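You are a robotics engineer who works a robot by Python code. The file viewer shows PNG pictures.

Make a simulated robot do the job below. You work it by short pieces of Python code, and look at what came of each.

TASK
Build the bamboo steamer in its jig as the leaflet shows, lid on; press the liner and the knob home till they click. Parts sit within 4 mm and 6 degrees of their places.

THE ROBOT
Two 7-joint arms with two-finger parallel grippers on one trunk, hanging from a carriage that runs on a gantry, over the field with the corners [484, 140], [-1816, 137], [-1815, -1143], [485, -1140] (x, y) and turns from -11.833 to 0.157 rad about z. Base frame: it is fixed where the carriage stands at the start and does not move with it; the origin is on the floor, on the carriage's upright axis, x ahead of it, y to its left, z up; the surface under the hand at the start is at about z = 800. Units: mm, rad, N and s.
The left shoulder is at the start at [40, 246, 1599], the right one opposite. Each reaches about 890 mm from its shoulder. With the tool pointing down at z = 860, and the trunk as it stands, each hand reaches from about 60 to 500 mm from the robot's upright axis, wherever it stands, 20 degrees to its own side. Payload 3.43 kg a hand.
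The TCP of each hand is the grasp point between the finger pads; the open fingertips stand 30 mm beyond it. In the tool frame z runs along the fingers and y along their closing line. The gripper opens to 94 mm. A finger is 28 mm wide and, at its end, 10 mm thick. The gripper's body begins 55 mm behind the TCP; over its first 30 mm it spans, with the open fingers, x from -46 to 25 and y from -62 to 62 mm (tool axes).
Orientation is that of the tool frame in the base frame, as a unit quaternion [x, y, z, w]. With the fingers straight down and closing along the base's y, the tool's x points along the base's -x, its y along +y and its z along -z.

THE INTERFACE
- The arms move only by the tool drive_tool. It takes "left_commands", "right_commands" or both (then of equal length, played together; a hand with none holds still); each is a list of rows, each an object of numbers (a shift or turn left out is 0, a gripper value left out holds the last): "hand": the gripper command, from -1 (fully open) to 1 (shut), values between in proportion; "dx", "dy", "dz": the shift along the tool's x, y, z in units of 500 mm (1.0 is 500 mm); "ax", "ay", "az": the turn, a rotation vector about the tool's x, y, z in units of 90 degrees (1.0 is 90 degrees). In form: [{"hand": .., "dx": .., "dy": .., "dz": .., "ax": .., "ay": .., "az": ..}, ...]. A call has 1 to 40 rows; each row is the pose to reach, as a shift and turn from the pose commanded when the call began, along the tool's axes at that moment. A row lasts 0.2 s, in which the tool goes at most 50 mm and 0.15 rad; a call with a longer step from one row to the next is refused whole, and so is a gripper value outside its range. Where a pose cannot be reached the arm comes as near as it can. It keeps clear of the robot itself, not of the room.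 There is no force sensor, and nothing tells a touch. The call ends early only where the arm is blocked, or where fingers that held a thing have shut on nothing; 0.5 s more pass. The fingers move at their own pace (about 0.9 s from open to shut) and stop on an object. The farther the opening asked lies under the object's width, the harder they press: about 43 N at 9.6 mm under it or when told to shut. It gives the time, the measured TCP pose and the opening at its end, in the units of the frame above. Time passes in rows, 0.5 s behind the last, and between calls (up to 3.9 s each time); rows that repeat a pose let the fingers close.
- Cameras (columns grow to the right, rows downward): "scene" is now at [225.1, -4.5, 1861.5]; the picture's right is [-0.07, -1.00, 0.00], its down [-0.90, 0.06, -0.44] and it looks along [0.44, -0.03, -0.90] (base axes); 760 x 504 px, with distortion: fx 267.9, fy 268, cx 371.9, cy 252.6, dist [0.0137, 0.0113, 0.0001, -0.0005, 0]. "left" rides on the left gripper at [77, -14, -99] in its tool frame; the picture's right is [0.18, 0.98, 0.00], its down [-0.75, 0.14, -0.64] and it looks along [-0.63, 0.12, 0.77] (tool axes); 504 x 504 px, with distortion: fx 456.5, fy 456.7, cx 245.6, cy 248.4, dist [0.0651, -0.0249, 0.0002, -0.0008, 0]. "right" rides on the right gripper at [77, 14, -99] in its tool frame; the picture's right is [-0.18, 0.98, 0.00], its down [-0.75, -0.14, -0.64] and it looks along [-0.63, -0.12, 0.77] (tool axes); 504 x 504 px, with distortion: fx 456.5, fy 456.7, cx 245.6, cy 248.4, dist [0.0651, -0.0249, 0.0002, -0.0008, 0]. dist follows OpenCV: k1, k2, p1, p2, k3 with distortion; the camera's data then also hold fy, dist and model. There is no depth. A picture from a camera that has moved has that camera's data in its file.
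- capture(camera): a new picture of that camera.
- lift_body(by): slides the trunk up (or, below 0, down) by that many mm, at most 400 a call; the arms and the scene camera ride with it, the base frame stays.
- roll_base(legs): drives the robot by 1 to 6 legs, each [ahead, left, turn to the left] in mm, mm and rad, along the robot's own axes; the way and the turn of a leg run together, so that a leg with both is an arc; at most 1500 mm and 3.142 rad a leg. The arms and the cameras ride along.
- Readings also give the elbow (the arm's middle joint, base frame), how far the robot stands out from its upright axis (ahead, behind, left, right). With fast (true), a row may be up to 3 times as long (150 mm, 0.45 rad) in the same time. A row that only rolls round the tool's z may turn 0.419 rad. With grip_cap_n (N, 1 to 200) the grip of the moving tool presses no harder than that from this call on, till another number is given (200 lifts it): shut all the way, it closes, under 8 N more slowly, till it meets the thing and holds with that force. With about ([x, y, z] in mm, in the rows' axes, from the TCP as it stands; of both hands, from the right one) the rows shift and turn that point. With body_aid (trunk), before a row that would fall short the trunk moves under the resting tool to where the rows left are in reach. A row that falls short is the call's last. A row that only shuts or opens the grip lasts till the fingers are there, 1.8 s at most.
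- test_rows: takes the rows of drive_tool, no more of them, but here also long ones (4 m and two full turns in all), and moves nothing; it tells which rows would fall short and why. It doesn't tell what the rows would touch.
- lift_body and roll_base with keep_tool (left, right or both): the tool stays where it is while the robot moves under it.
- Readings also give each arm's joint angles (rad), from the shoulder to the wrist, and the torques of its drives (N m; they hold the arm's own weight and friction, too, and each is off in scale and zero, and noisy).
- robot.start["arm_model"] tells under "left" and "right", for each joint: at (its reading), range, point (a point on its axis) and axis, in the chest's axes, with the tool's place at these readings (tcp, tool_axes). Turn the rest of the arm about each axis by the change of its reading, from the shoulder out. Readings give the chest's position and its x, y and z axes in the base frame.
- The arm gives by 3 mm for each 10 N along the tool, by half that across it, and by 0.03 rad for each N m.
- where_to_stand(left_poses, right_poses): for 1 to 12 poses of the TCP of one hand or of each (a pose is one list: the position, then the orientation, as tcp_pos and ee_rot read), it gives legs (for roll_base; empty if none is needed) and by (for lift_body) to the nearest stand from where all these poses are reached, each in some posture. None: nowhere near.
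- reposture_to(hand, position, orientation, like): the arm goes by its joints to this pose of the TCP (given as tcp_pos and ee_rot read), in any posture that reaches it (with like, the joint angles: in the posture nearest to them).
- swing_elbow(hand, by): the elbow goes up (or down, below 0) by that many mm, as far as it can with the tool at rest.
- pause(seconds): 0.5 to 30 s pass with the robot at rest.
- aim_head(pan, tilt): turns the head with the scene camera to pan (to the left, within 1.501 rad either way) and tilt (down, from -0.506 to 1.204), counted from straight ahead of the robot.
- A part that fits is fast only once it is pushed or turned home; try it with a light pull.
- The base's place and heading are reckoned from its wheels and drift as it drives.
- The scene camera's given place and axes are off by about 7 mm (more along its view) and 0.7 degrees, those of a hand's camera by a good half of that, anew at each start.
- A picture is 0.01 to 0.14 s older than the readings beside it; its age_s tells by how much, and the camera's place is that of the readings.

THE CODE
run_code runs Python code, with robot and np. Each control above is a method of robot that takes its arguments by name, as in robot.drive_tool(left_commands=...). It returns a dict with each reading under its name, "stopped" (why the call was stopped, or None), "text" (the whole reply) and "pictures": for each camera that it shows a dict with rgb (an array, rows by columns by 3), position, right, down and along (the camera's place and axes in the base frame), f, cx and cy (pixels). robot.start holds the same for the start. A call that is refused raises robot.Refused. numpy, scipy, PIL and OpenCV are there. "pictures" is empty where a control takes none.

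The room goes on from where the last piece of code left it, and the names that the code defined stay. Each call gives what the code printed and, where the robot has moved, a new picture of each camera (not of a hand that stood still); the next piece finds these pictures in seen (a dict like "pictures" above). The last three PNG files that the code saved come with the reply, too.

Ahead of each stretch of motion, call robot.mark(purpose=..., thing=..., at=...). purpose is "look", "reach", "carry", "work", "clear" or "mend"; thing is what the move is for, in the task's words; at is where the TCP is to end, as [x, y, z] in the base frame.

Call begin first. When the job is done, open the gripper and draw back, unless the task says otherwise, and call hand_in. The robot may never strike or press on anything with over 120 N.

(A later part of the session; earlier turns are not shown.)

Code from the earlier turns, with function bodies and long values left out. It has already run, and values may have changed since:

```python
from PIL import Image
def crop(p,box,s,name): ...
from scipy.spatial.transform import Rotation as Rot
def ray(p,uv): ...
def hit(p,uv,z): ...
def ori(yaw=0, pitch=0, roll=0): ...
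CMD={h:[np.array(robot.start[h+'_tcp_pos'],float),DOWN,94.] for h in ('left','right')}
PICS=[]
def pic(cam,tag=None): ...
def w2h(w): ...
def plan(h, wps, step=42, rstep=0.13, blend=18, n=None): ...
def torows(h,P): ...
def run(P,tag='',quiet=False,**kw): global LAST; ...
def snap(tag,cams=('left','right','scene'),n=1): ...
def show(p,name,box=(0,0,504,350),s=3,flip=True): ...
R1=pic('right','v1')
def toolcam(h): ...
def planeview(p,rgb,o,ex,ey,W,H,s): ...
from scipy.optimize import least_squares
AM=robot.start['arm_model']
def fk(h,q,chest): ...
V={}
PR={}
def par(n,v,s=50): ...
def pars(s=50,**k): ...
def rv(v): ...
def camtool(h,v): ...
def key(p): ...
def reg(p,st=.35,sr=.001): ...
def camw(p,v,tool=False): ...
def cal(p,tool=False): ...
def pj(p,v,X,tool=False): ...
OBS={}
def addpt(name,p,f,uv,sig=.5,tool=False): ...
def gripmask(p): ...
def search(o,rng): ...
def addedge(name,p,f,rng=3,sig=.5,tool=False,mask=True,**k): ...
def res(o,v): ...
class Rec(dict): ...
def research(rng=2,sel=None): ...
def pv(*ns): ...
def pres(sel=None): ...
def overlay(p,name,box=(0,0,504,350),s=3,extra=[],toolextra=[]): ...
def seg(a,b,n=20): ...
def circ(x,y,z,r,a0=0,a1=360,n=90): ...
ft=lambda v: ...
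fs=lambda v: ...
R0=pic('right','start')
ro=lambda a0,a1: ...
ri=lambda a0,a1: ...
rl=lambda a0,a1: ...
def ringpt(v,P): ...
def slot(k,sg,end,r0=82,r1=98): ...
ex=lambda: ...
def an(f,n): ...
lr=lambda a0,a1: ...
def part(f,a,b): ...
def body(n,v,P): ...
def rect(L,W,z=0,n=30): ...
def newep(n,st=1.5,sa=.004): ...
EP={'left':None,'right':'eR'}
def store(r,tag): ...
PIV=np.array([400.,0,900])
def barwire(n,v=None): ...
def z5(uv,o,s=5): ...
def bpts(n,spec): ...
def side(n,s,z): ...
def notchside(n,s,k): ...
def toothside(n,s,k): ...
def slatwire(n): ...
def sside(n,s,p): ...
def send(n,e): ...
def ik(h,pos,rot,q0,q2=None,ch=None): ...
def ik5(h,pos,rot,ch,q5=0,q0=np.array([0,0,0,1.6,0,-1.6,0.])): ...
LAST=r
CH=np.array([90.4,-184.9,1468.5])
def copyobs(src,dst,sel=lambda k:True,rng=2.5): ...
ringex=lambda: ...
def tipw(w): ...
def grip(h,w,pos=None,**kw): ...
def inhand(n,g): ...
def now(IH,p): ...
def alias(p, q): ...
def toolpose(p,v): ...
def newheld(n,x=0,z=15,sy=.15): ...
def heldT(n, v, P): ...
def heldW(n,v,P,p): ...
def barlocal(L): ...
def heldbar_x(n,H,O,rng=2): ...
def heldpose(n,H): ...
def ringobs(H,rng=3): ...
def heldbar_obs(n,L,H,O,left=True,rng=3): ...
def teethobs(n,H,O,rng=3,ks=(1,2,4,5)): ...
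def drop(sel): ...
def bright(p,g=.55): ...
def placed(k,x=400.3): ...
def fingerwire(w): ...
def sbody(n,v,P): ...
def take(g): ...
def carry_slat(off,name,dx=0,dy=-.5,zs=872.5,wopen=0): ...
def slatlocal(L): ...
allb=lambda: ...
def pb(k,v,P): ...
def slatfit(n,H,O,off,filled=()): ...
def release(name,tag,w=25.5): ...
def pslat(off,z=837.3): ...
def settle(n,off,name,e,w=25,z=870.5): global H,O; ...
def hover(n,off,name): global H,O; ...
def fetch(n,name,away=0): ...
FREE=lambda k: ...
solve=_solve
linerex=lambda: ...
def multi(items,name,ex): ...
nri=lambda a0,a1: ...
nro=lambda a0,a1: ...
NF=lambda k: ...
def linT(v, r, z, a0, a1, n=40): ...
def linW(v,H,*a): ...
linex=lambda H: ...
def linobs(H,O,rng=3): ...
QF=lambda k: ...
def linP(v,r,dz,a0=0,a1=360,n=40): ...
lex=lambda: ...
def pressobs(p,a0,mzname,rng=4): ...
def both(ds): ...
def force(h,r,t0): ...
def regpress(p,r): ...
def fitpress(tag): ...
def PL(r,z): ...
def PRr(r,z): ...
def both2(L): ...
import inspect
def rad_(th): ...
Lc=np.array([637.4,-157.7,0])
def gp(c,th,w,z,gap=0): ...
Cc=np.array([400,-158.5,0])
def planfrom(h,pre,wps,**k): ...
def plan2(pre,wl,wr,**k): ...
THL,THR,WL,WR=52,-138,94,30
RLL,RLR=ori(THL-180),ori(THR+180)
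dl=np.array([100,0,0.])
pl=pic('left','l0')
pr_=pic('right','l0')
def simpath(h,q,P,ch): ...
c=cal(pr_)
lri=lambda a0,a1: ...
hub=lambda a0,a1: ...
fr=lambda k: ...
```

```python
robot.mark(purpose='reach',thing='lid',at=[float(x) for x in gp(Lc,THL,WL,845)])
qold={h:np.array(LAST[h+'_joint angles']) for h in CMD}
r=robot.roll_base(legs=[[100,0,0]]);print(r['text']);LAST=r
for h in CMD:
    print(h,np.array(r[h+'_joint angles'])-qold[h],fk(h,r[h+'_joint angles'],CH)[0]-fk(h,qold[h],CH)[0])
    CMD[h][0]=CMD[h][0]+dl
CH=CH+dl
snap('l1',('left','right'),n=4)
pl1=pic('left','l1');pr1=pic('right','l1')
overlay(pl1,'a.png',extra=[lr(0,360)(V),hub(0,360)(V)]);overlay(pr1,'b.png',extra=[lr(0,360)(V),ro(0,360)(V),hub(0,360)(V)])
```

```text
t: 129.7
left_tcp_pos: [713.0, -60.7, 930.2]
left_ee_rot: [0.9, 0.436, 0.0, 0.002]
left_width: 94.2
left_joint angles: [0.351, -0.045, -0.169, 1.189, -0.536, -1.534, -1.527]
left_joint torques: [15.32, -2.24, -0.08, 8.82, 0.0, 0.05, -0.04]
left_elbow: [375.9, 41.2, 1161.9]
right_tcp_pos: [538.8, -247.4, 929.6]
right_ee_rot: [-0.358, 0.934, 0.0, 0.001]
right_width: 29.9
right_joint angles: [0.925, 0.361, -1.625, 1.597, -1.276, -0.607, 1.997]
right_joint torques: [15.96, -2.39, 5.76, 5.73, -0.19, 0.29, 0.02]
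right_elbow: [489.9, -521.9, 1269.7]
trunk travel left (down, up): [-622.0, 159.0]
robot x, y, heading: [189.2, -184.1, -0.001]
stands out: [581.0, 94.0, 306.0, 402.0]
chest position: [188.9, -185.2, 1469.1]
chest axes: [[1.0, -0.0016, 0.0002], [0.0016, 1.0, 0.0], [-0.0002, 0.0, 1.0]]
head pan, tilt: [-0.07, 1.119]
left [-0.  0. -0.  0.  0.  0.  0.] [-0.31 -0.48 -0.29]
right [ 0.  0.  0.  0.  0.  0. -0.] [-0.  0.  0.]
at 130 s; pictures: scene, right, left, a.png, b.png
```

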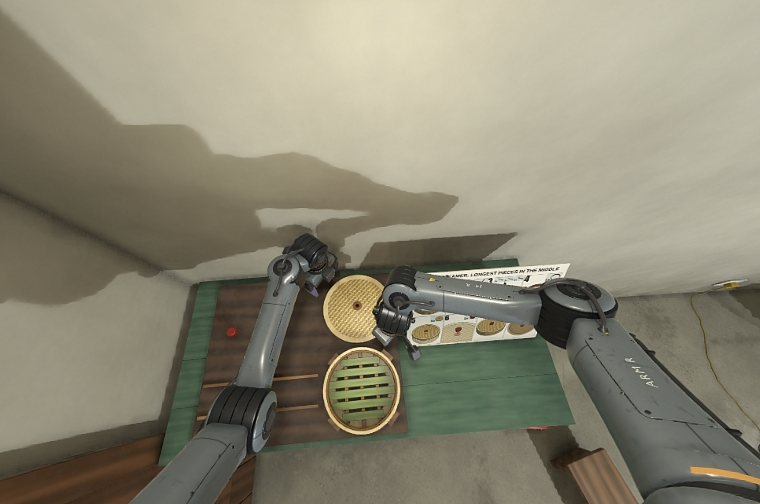

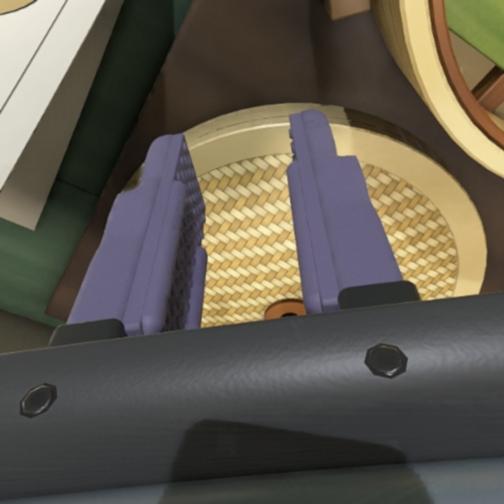

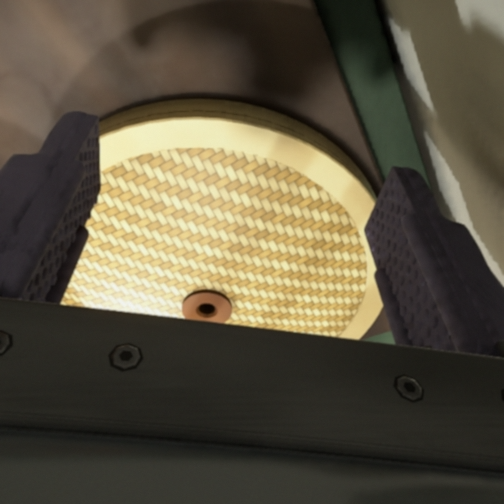

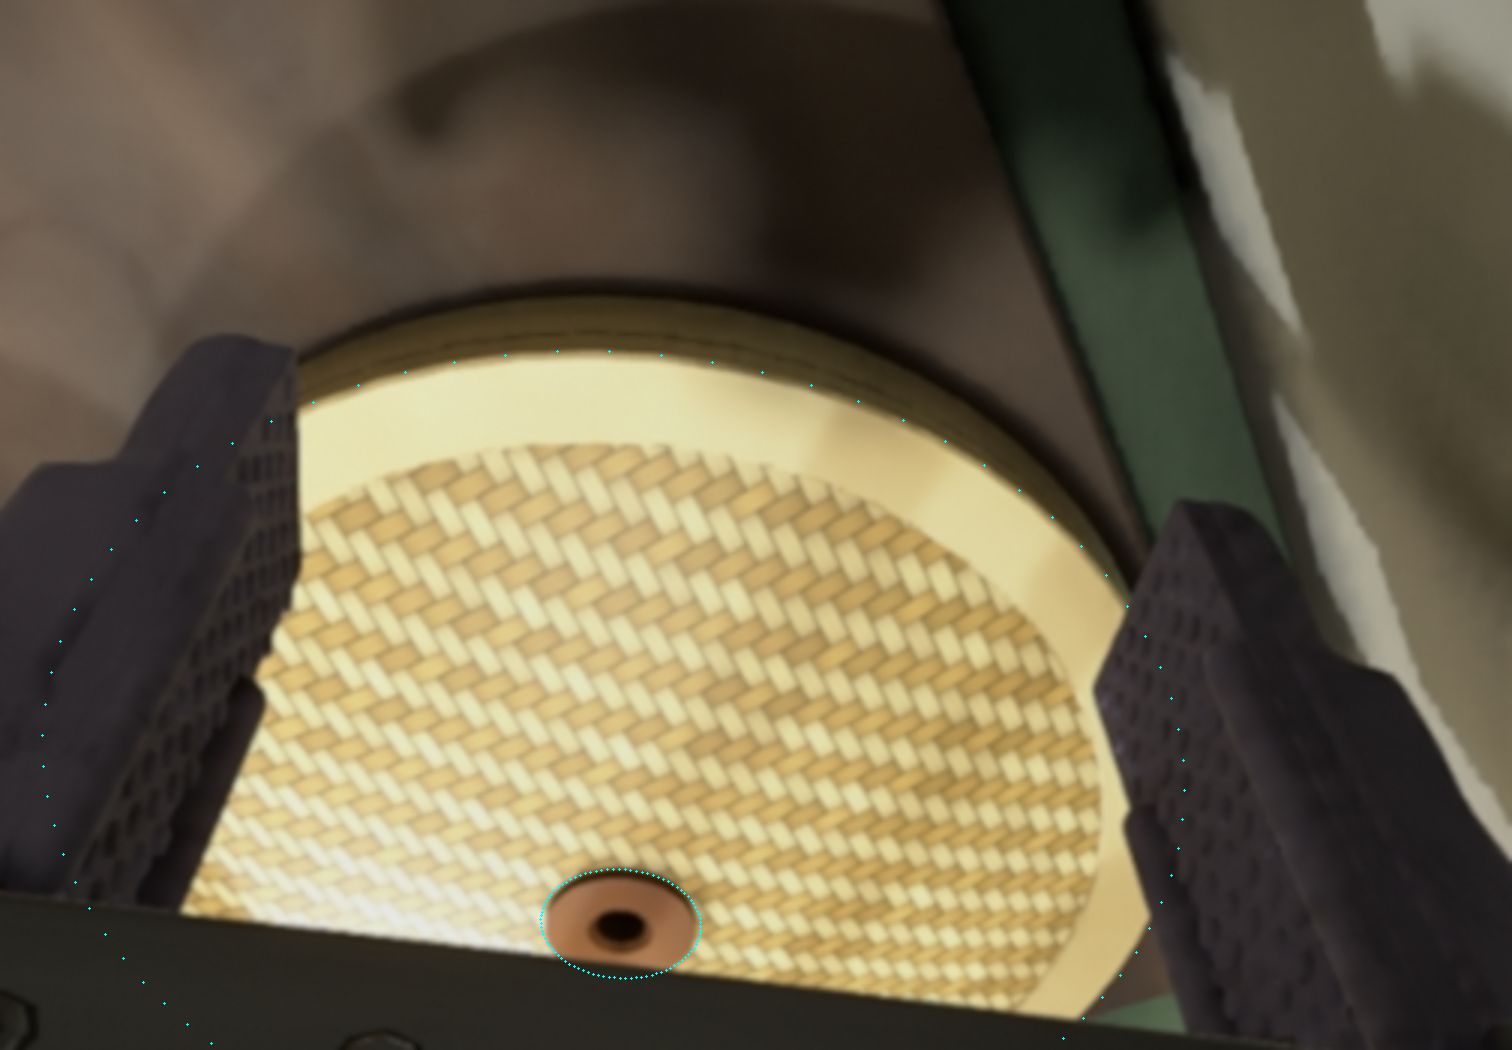

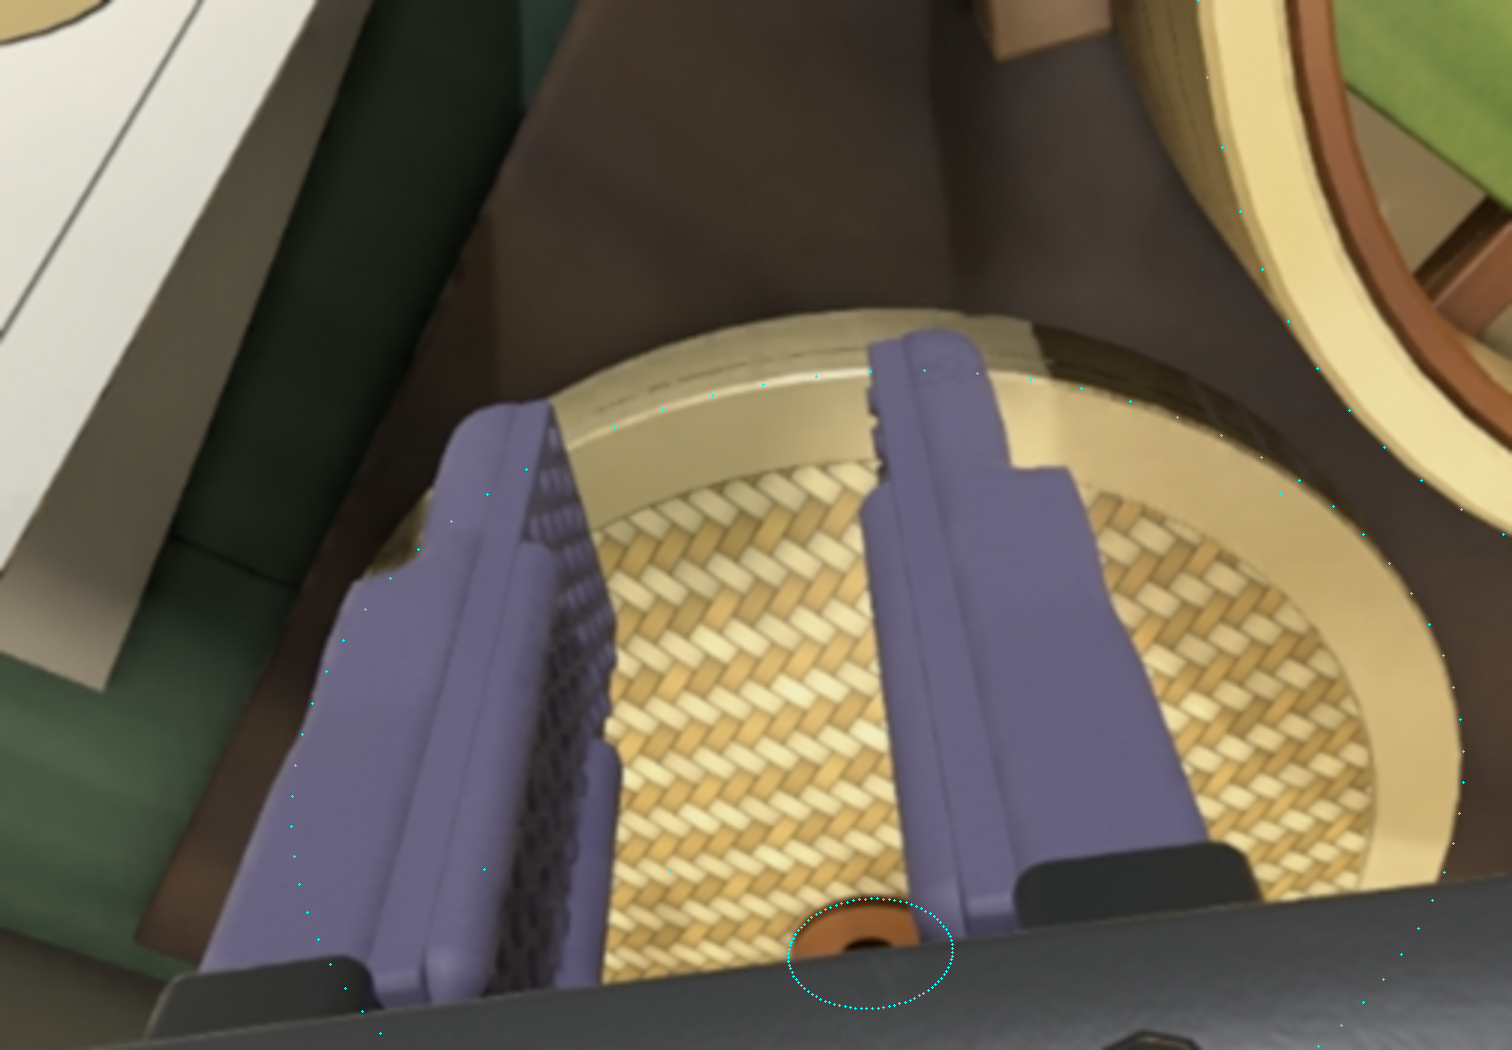

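```python
for i in range(6):
    par('e3L_%d'%i,0 if i<3 else V['eL_%d'%(i-3)],[2,2,.5,.0005,.0005,.002][i])
    par('e3R_%d'%i,V['eR_%d'%i],[2,2,.5,.0005,.0005,.002][i])
EP.update(left='e3L',right='e3R');pl1['ep']='e3L';pr1['ep']='e3R'
addedge('lr',pl1,lr(5,75),rng=3,mask=False)
addedge('lr',pr1,lr(130,212),rng=3,mask=False);addedge('lr2',pr1,lr(222,238),rng=3,mask=False)
addedge('ro',pr1,ro(-5,15),rng=3,mask=False)
hole=lambda v:np.array([[v['lx'],v['ly'],v['lzo']]]);par('lzo',848,5)
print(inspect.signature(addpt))
addpt('hole',pl1,hole,[[(620/3)-.5,(930/3)-.5]])
addpt('hole',R0,hole,[[100+639/4-.5,30+696/4-.5]])
fr=lambda k:k in('lx','ly','lz','lr','lzh','rh','lzo') or k.startswith(('left_l0_','right_l0_','e3'))
for i in range(3):solve(fr);research(2.5)
solve(fr);pv('lx','ly','lz','lr','lzh','lzo',*['e3L_%d'%i for i in range(6)],*['e3R_%d'%i for i in range(6)]);pres()
for p in (pl1,pr1):print(toolpose(p,V)[0]-p['cmd'][0])
c=cal(pr1);print('jig corner',hit(c,(333,20),835),'leaflet edge',[tuple(np.round(c['position']+ray(c,u)*(-305-c['position'][1])/ray(c,u)[1])) for u in ((0,190),(102,0),(124,0))])
ps=pic('scene','l1') if any(q['tag']=='l1' and q['cam']=='scene' for q in PICS) else None
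r_=robot.capture(camera='scene');crop(r_['pictures']['scene'],(260,210,480,380),6,'a.png')
```

```text
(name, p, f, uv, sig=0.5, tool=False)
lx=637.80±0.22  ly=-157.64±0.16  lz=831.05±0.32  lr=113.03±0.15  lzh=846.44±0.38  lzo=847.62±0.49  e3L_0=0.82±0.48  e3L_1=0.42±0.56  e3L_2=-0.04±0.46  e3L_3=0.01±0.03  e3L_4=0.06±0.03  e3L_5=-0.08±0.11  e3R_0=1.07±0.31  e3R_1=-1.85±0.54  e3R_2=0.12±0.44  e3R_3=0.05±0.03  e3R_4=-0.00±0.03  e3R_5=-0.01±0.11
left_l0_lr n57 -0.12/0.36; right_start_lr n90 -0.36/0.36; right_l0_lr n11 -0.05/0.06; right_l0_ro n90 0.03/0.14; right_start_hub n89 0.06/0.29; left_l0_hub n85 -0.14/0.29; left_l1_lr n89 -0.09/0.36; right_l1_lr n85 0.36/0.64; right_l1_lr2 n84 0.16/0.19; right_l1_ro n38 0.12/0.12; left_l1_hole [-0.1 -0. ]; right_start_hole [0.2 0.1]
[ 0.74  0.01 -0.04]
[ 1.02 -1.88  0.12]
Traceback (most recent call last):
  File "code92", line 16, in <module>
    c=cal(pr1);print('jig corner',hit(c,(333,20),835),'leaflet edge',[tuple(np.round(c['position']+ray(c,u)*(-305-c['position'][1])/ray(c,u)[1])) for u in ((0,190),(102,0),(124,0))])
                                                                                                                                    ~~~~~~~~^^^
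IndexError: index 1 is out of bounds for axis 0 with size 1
at 130 s; pictures: none, as the robot has not moved
```

```python
c=cal(pr1);print('jig corner',hit(c,(333,20),835))
for u in ((0,190),(102,0),(124,0)):
    d=np.ravel(ray(c,u));print(c['position']+d*(-305-c['position'][1])/d[1])
r_=robot.capture(camera='scene');crop(r_['pictures']['scene'],(260,210,480,380),6,'a.png')
```

```text
jig corner [ 500.77 -232.83  835.  ]
[ 565.68 -305.    925.11]
[ 528.63 -305.    870.03]
[ 543.63 -305.    809.06]
at 130 s; pictures: a.png
```

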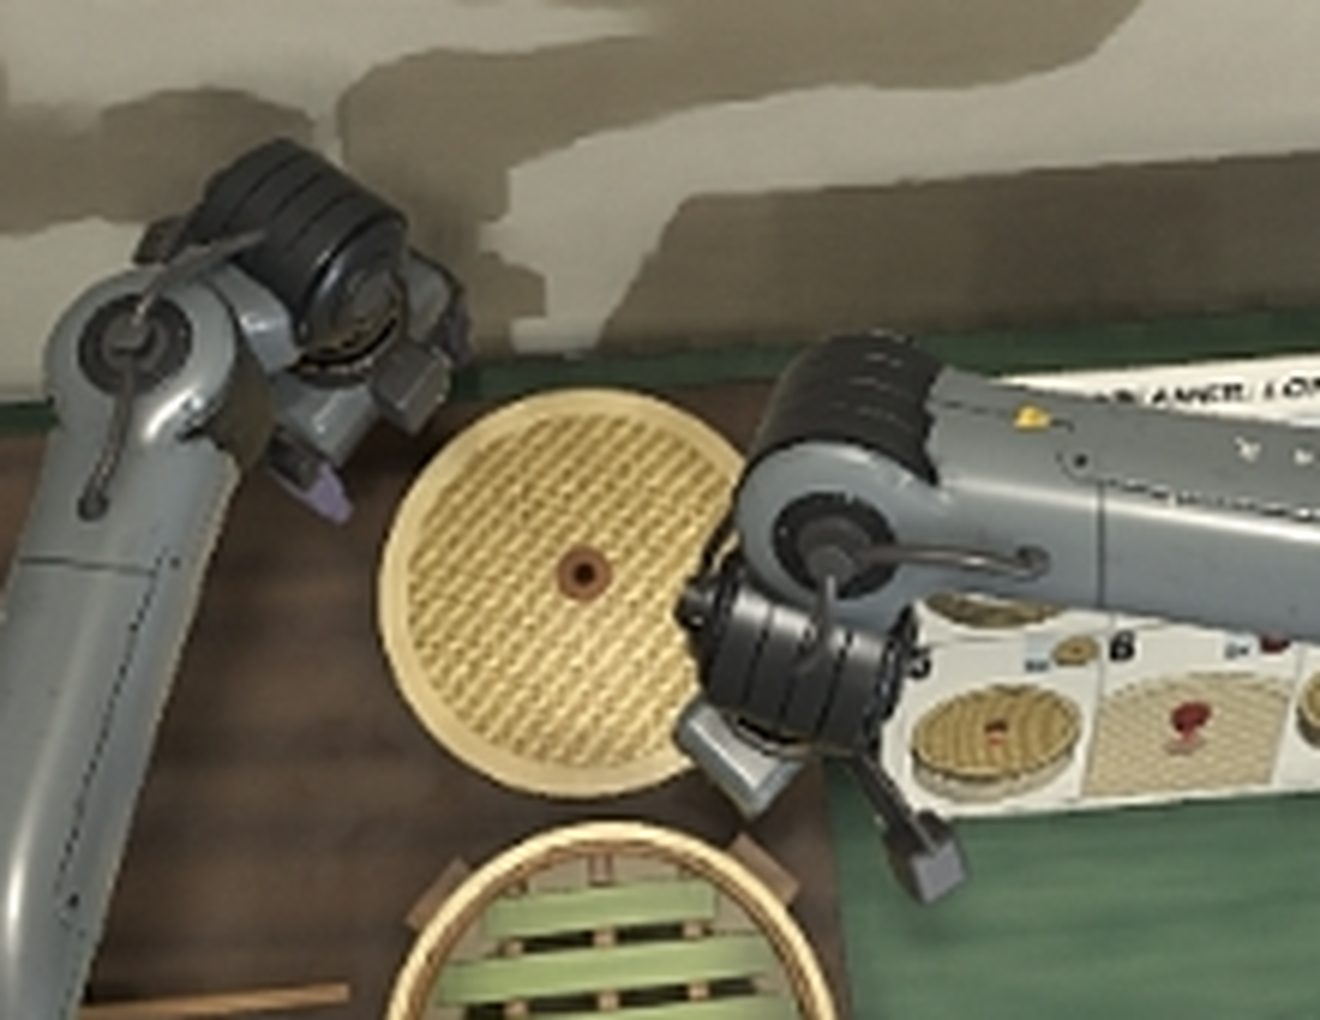

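```python
Lc=np.array([637.6,-157.65,0]);oL=np.array([.7,0,0]);oR=np.array([1.0,-1.9,.1])
THR=-141;RLR=ori(63)
def GL(c,z,gap):return gp(c,THL,94,z,gap)-oL
def GR(c,z,gap):
    ax=RLR.as_matrix();corner=-13.0*ax[:,0]-9.3*ax[:,1]
    return c+rad_(THR)*(113.5+gap)-corner+[0,0,z]-oR
print(RLR.as_matrix(),GR(Lc,845,4),GL(Lc,845,5))
P=plan2(None,[(GL(Lc,885,5.5),RLL,94),(GL(Lc,845,4.5),RLL,94)],[(GR(Lc,893,5),ori(58),0),(GR(Lc,870,4.5),RLR,0),(GR(Lc,845,4),RLR,0)],step=22,blend=12)
P['right']=[(p,r,0) for p,r,w in P['right']]
for g in (1.5,-1,-3,-3.7):
    P['left'].append((GL(Lc,845,g),RLL,94));P['right'].append((GR(Lc,845,g),RLR,0))
for a,b in zip(P['left'],P['right']):print(a[0],b[0],min((b[0]+oR+b[1].apply([x,y,0]))[1] for x in (-25,25) for y in(-62,62)).round(1))
t=robot.test_rows(**{h+'_commands':torows(h,P[h]) for h in P})['text'];print(t)
assert 'every row' in t
assert np.dot(-13.0*RLR.as_matrix()[:,0]-9.3*RLR.as_matrix()[:,1],-rad_(THR))>15
r=run(P,'l2');snap('l2',('left','right'),n=4)
pl2=pic('left','l2');pr2=pic('right','l2')
overlay(pl2,'a.png',extra=[lr(0,100)(V),circ(V['lx'],V['ly'],810,113.5,0,100)]);overlay(pr2,'b.png',extra=[lr(170,270)(V),circ(V['lx'],V['ly'],810,113.5,170,270)])
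```

```text
[[-0.45 -0.89  0.  ]
 [-0.89  0.45  0.  ]
 [-0.    0.   -1.  ]] [ 531.1  -237.06  844.9 ] [711.89 -61.66 845.  ]
[713.42 -60.3  923.49] [ 537.3  -245.32  924.35] -309.0
[712.96 -60.67 908.85] [ 534.48 -242.24  911.63] -303.2
[712.45 -61.08 892.58] [ 531.41 -238.86  897.22] -296.1
[712.07 -61.44 876.3 ] [ 530.55 -237.51  879.51] -291.4
[711.82 -61.76 860.03] [ 530.84 -237.27  861.51] -289.6
[711.65 -61.97 849.38] [ 531.02 -237.12  849.75] -289.4
[711.59 -62.06 845.  ] [ 531.1  -237.06  844.9 ] -289.4
[709.74 -64.42 845.  ] [ 533.04 -235.48  844.9 ] -287.8
[708.2  -66.39 845.  ] [ 534.98 -233.91  844.9 ] -286.2
[706.97 -67.97 845.  ] [ 536.54 -232.65  844.9 ] -285.0
[706.54 -68.52 845.  ] [ 537.08 -232.21  844.9 ] -284.5
every row is in reach
left t 132.2 pos [709.5, -67.2, 845.2] err [2.96 1.32 0.2 ] rot err [ 0.05 -0.36 -0.05] w 94.2 stop None chest [189.3, -185.3, 1469.1]
   q [0.429, -0.005, -0.344, 0.86, -0.415, -1.237, -1.522] tau [12.04, -6.7, -1.67, 7.17, -0.98, 0.17, 0.05]
right t 132.2 pos [535.5, -235.3, 844.6] err [-1.58 -3.09 -0.3 ] rot err [-0.38  0.17  0.09] w 0.1 stop None chest [189.3, -185.3, 1469.1]
   q [0.862, 0.25, -1.766, 1.319, -1.012, -0.564, 1.443] tau [17.65, -6.19, 7.37, 5.44, 1.8, -0.08, 0.0]
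at 132 s; pictures: scene, right, left, a.png, b.png
```

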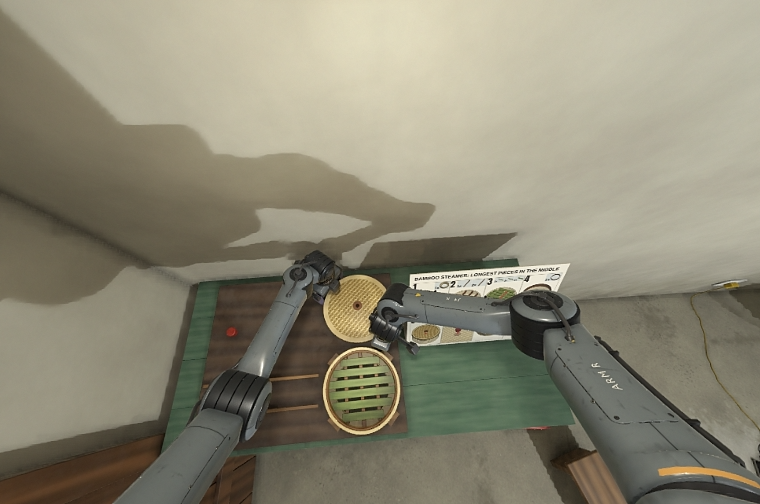

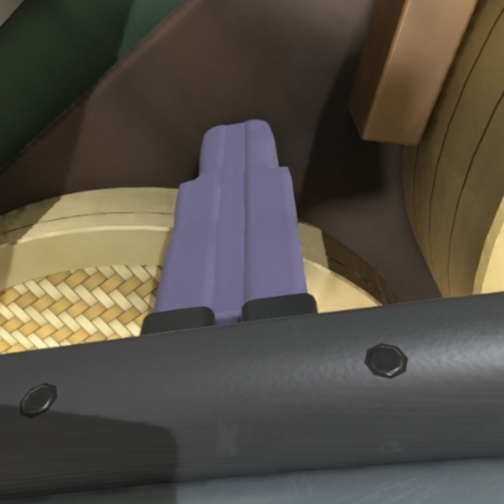

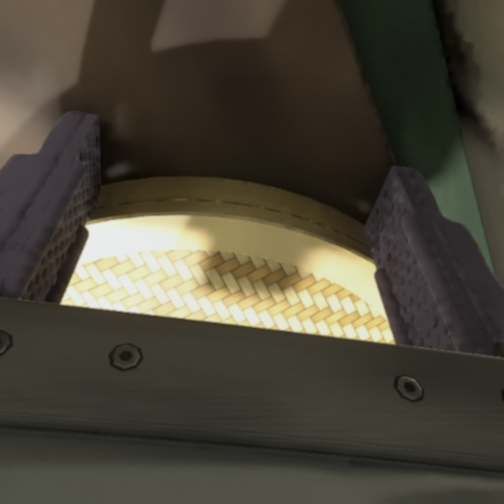

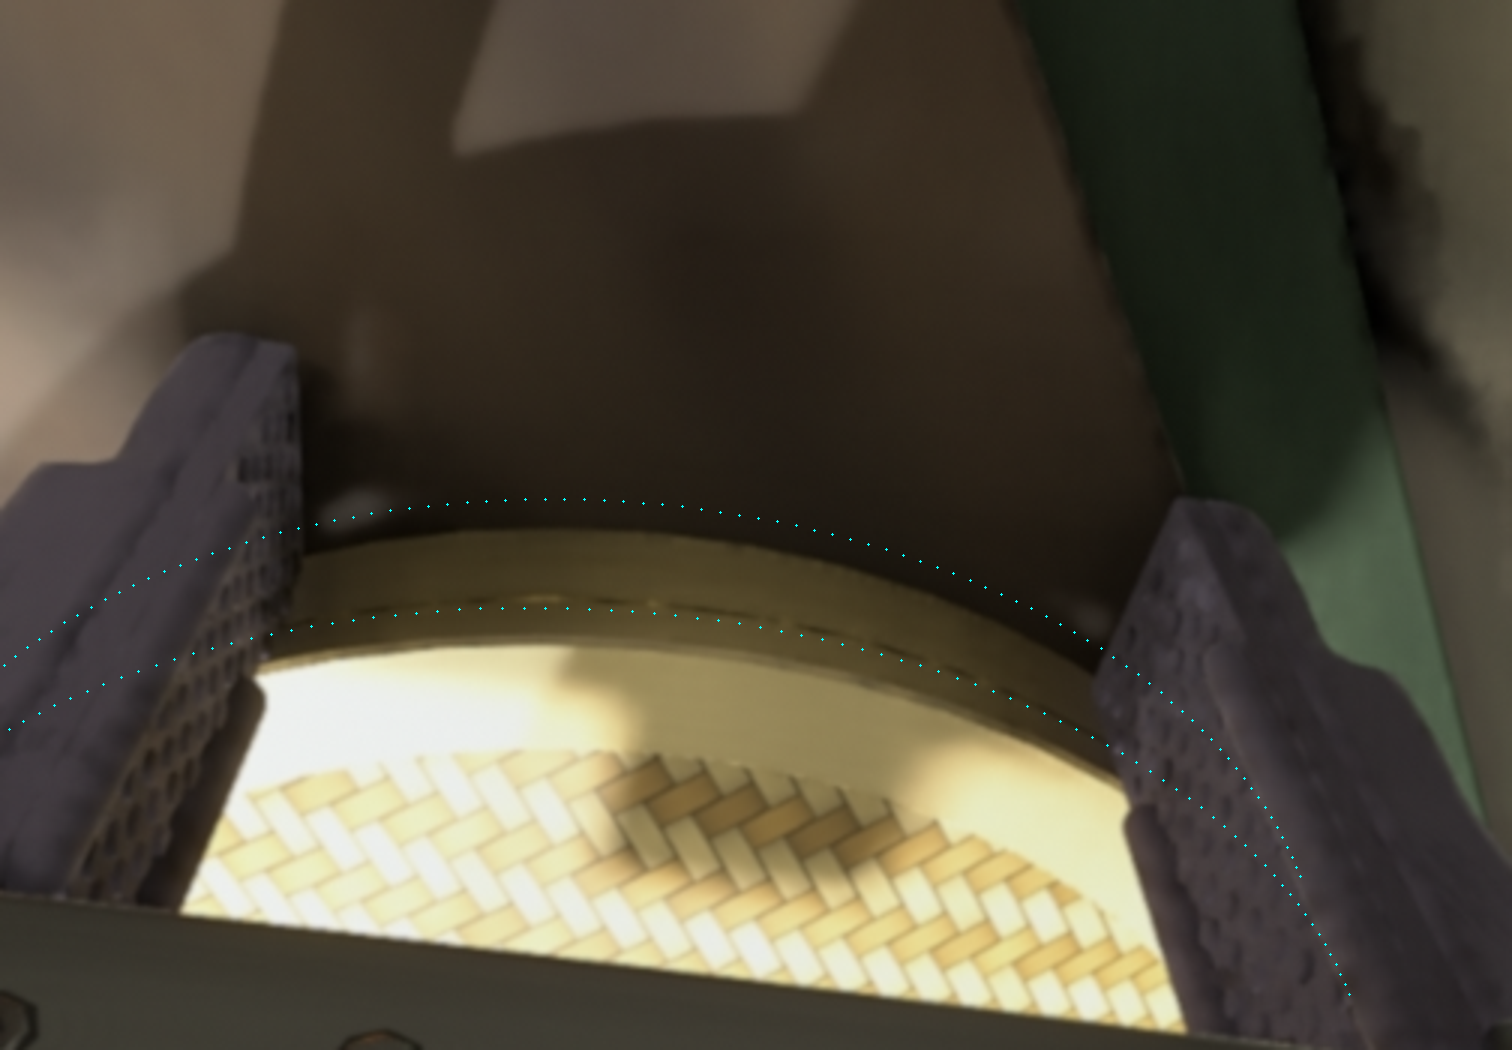

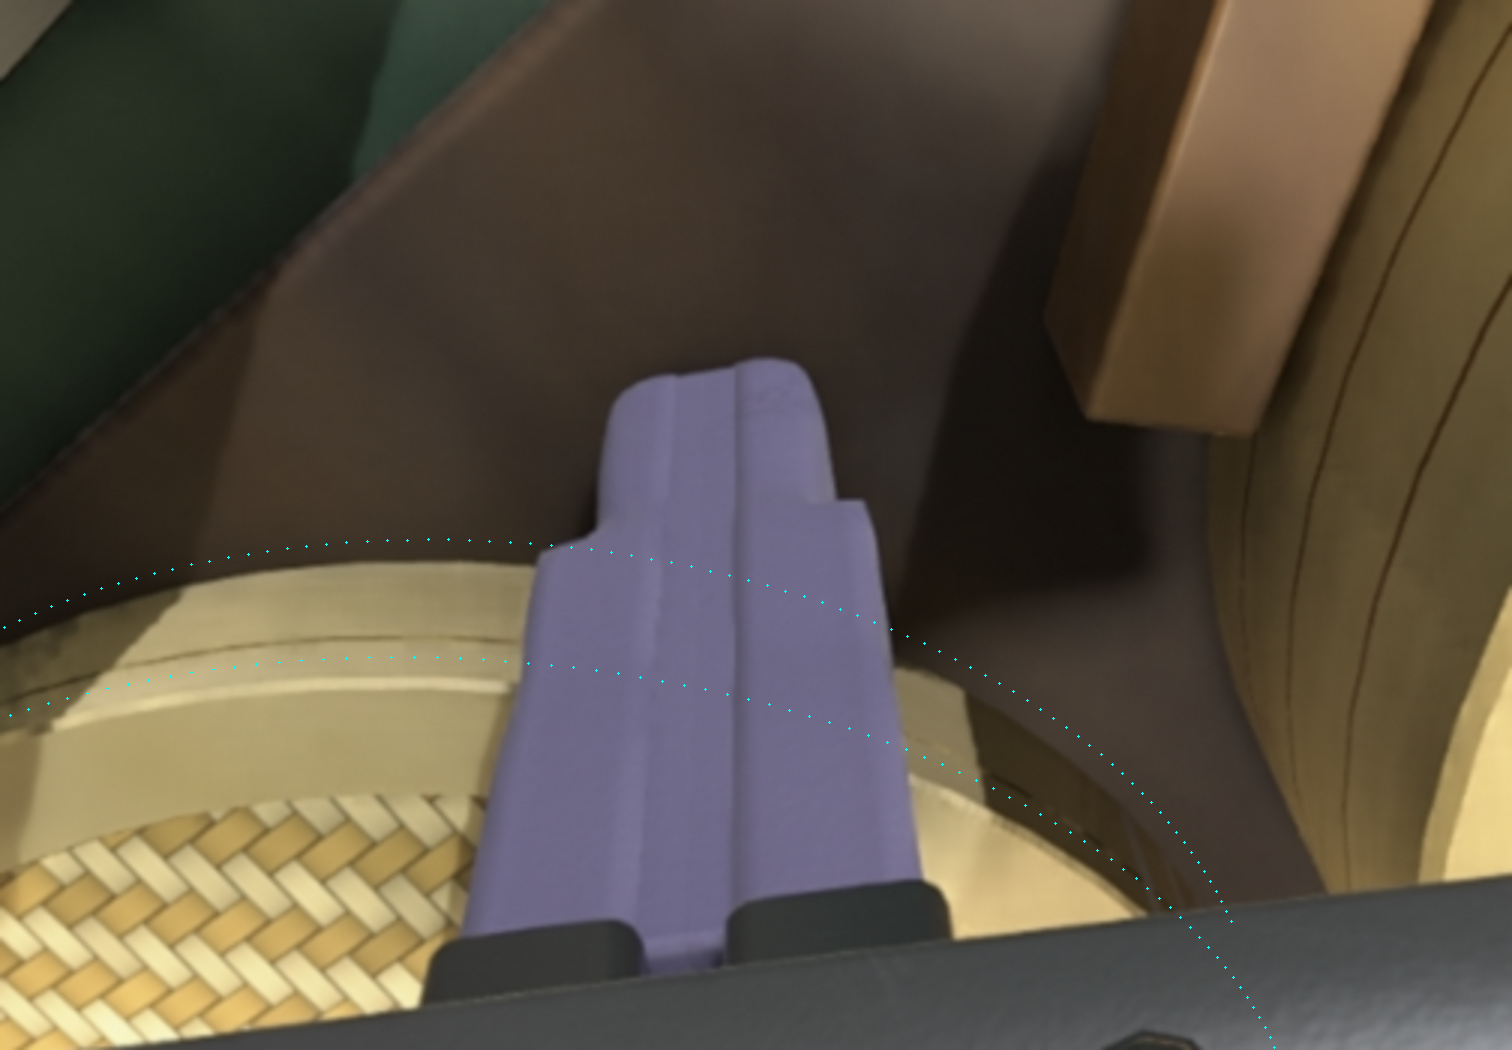

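```python
SQ=-3.7;Cc=np.array([V['cx'],V['cy'],0])
def lidrows(wps,**k):
    # wps: lid centre xy + TCP z; both hands get the same shifts
    Pl=plan('left',[(GL(np.r_[w[:2],0],w[2],SQ),RLL,94) for w in wps],**k)
    d=CMD['right'][0]-CMD['left'][0]
    return {'left':Pl,'right':[(p+d,RLR,0) for p,_,_ in Pl]}
robot.mark(purpose='carry',thing='lid',at=[float(x) for x in GL(Cc,891,0)])
P=lidrows([np.r_[Lc[:2],918]],step=16)
print([p[0][2].round(1) for p in P['left']])
Pall=lidrows([np.r_[Lc[:2],918],np.r_[Cc[:2],918],np.r_[Cc[:2],885]],step=30)
t=robot.test_rows(**{h+'_commands':torows(h,Pall[h]) for h in P})['text'];print(t);assert 'every row' in t
r=run(P,'l3');snap('l3',('left','right'),n=4)
Image.fromarray(np.vstack([np.hstack([pic(h,t)['rgb'][:360] for t in('l2','l3')]) for h in('left','right')])).resize((1512,1080),Image.BICUBIC).save('a.png')
```

```text
[np.float64(850.6), np.float64(863.2), np.float64(877.1), np.float64(891.1), np.float64(905.1), np.float64(914.2), np.float64(918.0)]
every row is in reach
left t 134.0 pos [709.2, -65.8, 918.6] err [2.66 2.72 0.6 ] rot err [ 0.15 -0.57 -0.05] w 94.2 stop None chest [189.2, -185.2, 1469.4]
   q [0.351, -0.031, -0.213, 1.162, -0.546, -1.494, -1.478] tau [12.86, -7.22, -1.5, 7.47, -0.64, -0.12, 0.03]
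right t 134.0 pos [535.2, -235.5, 917.3] err [-1.88 -3.29 -0.6 ] rot err [-0.63  0.15  0.18] w 0.1 stop None chest [189.2, -185.2, 1469.4]
   q [0.948, 0.309, -1.7, 1.546, -1.225, -0.581, 1.644] tau [18.98, -4.95, 9.35, 6.26, 1.55, -0.23, -0.03]
at 134 s; pictures: scene, right, left, a.png
```

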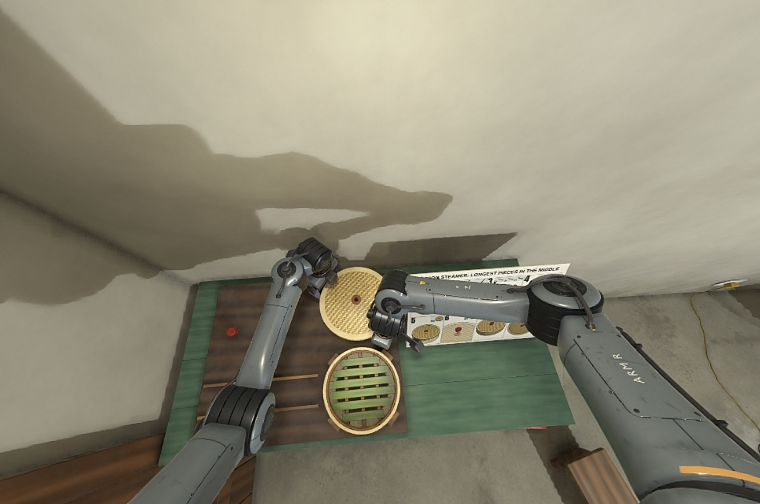

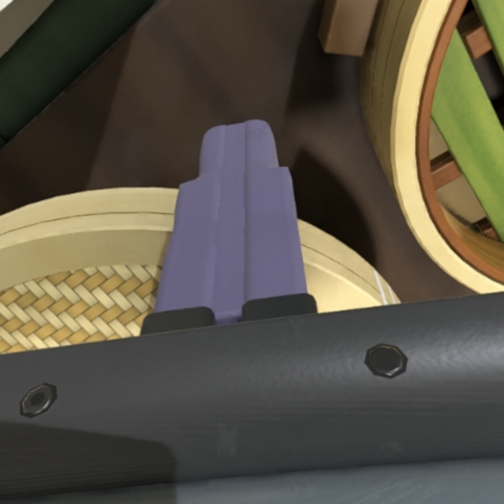

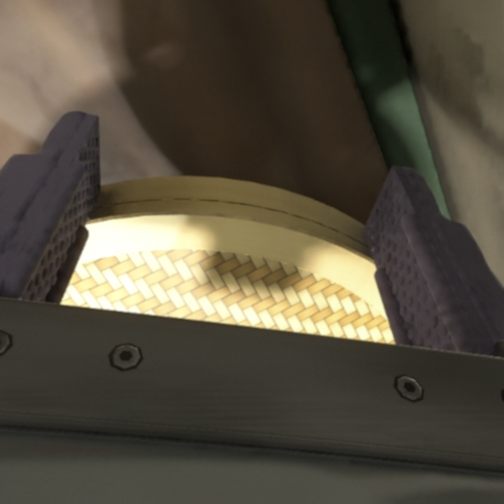

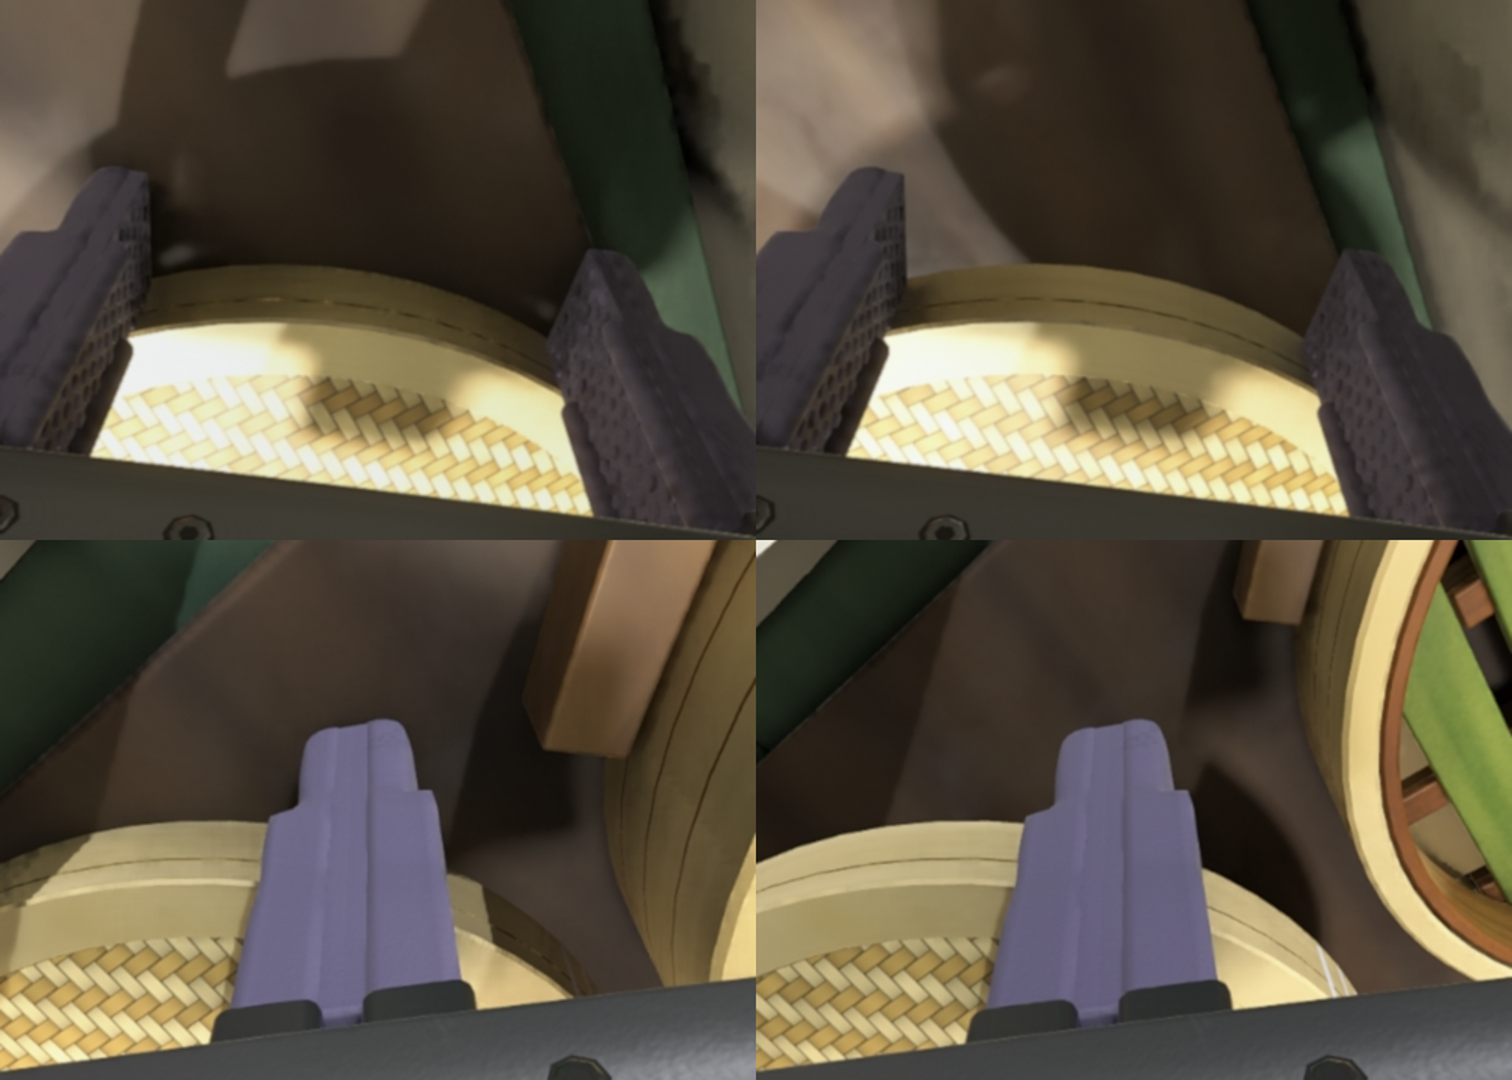

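```python
show(R1,'a.png')
for p,u,z,c0 in ((pic('right','l3'),(381,289),893,Lc),(pl,(167,295),825,Cc)):
    X=np.ravel(hit(cal(p),u,z));print(X,np.degrees(np.arctan2(X[1]-c0[1],X[0]-c0[0])))
```

```text
[ 527.82 -164.86  893.  ] -176.24451737019274
[ 508.6  -154.88  825.  ] 1.9123246077334373
at 134 s; pictures: a.png
```

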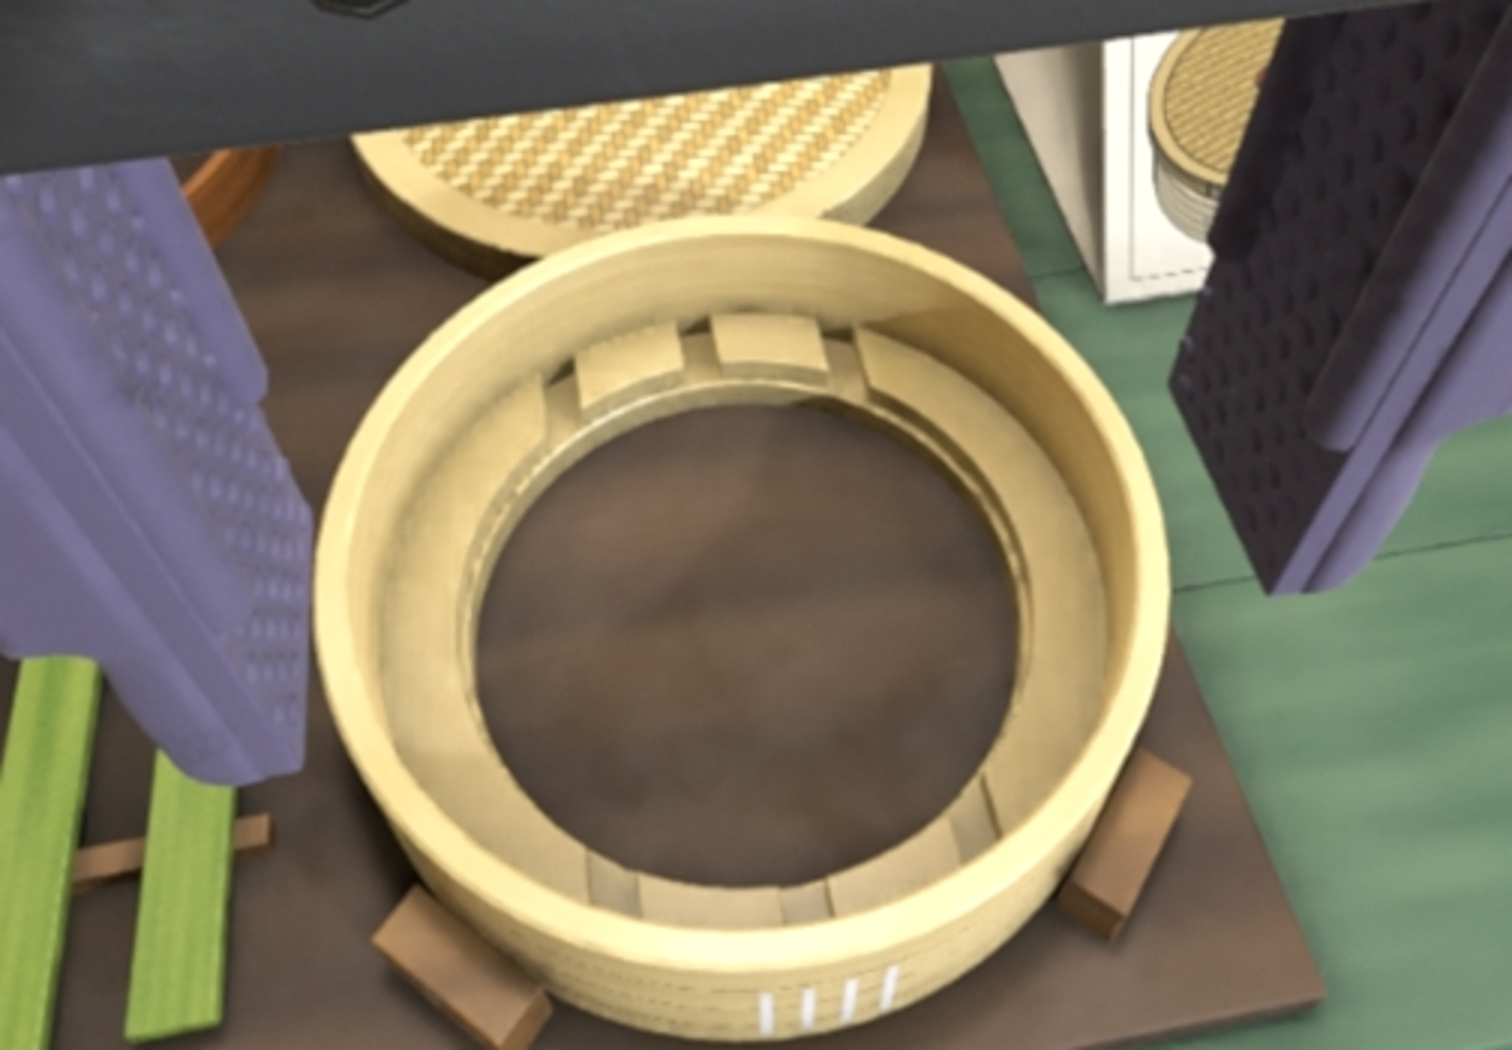

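```python
P=lidrows([[Cc[0]+25,Cc[1],918],np.r_[Cc[:2],910]],step=26,blend=10)
# gentler start
p0=CMD['left'][0];d=CMD['right'][0]-p0
P['left'].insert(0,(p0+[-2.5,0,0],RLL,94));P['right'].insert(0,(p0+d+[-2.5,0,0],RLR,0))
print([p[0].round(1).tolist() for p in P['left']])
r=run(P,'l4');snap('l4',('left','right'),n=4)
Image.fromarray(np.vstack([np.hstack([pic(h,t)['rgb'][:360] for t in('l3','l4')]) for h in('left','right')])).resize((1512,1080),Image.BICUBIC).save('a.png')
```

```text
[[704.0, -68.5, 918.0], [696.2, -68.6, 918.0], [672.9, -68.7, 918.0], [647.0, -68.8, 918.0], [621.1, -68.9, 918.0], [595.2, -69.0, 918.0], [569.3, -69.1, 918.0], [543.5, -69.2, 918.0], [517.6, -69.3, 918.0], [491.8, -69.4, 917.0], [475.5, -69.4, 912.1], [468.9, -69.4, 910.0]]
left t 136.8 pos [471.1, -67.4, 910.6] err [2.19 1.97 0.6 ] rot err [ 0.15 -0.57 -0.05] w 94.2 stop None chest [189.2, -185.3, 1469.0]
   q [-0.298, 0.127, -0.328, 1.878, -0.614, -1.543, -1.267] tau [-0.17, -4.0, -3.34, 8.44, -0.66, 0.23, -0.17]
right t 136.8 pos [297.4, -235.8, 909.4] err [-2.06 -2.73 -0.5 ] rot err [-0.38  0.17  0.09] w 0.1 stop None chest [189.2, -185.3, 1469.0]
   q [0.791, 0.222, -2.039, 1.937, -1.269, -0.932, 2.227] tau [11.59, -6.51, 6.67, 7.17, 0.41, -0.81, 0.06]
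at 137 s; pictures: scene, right, left, a.png
```

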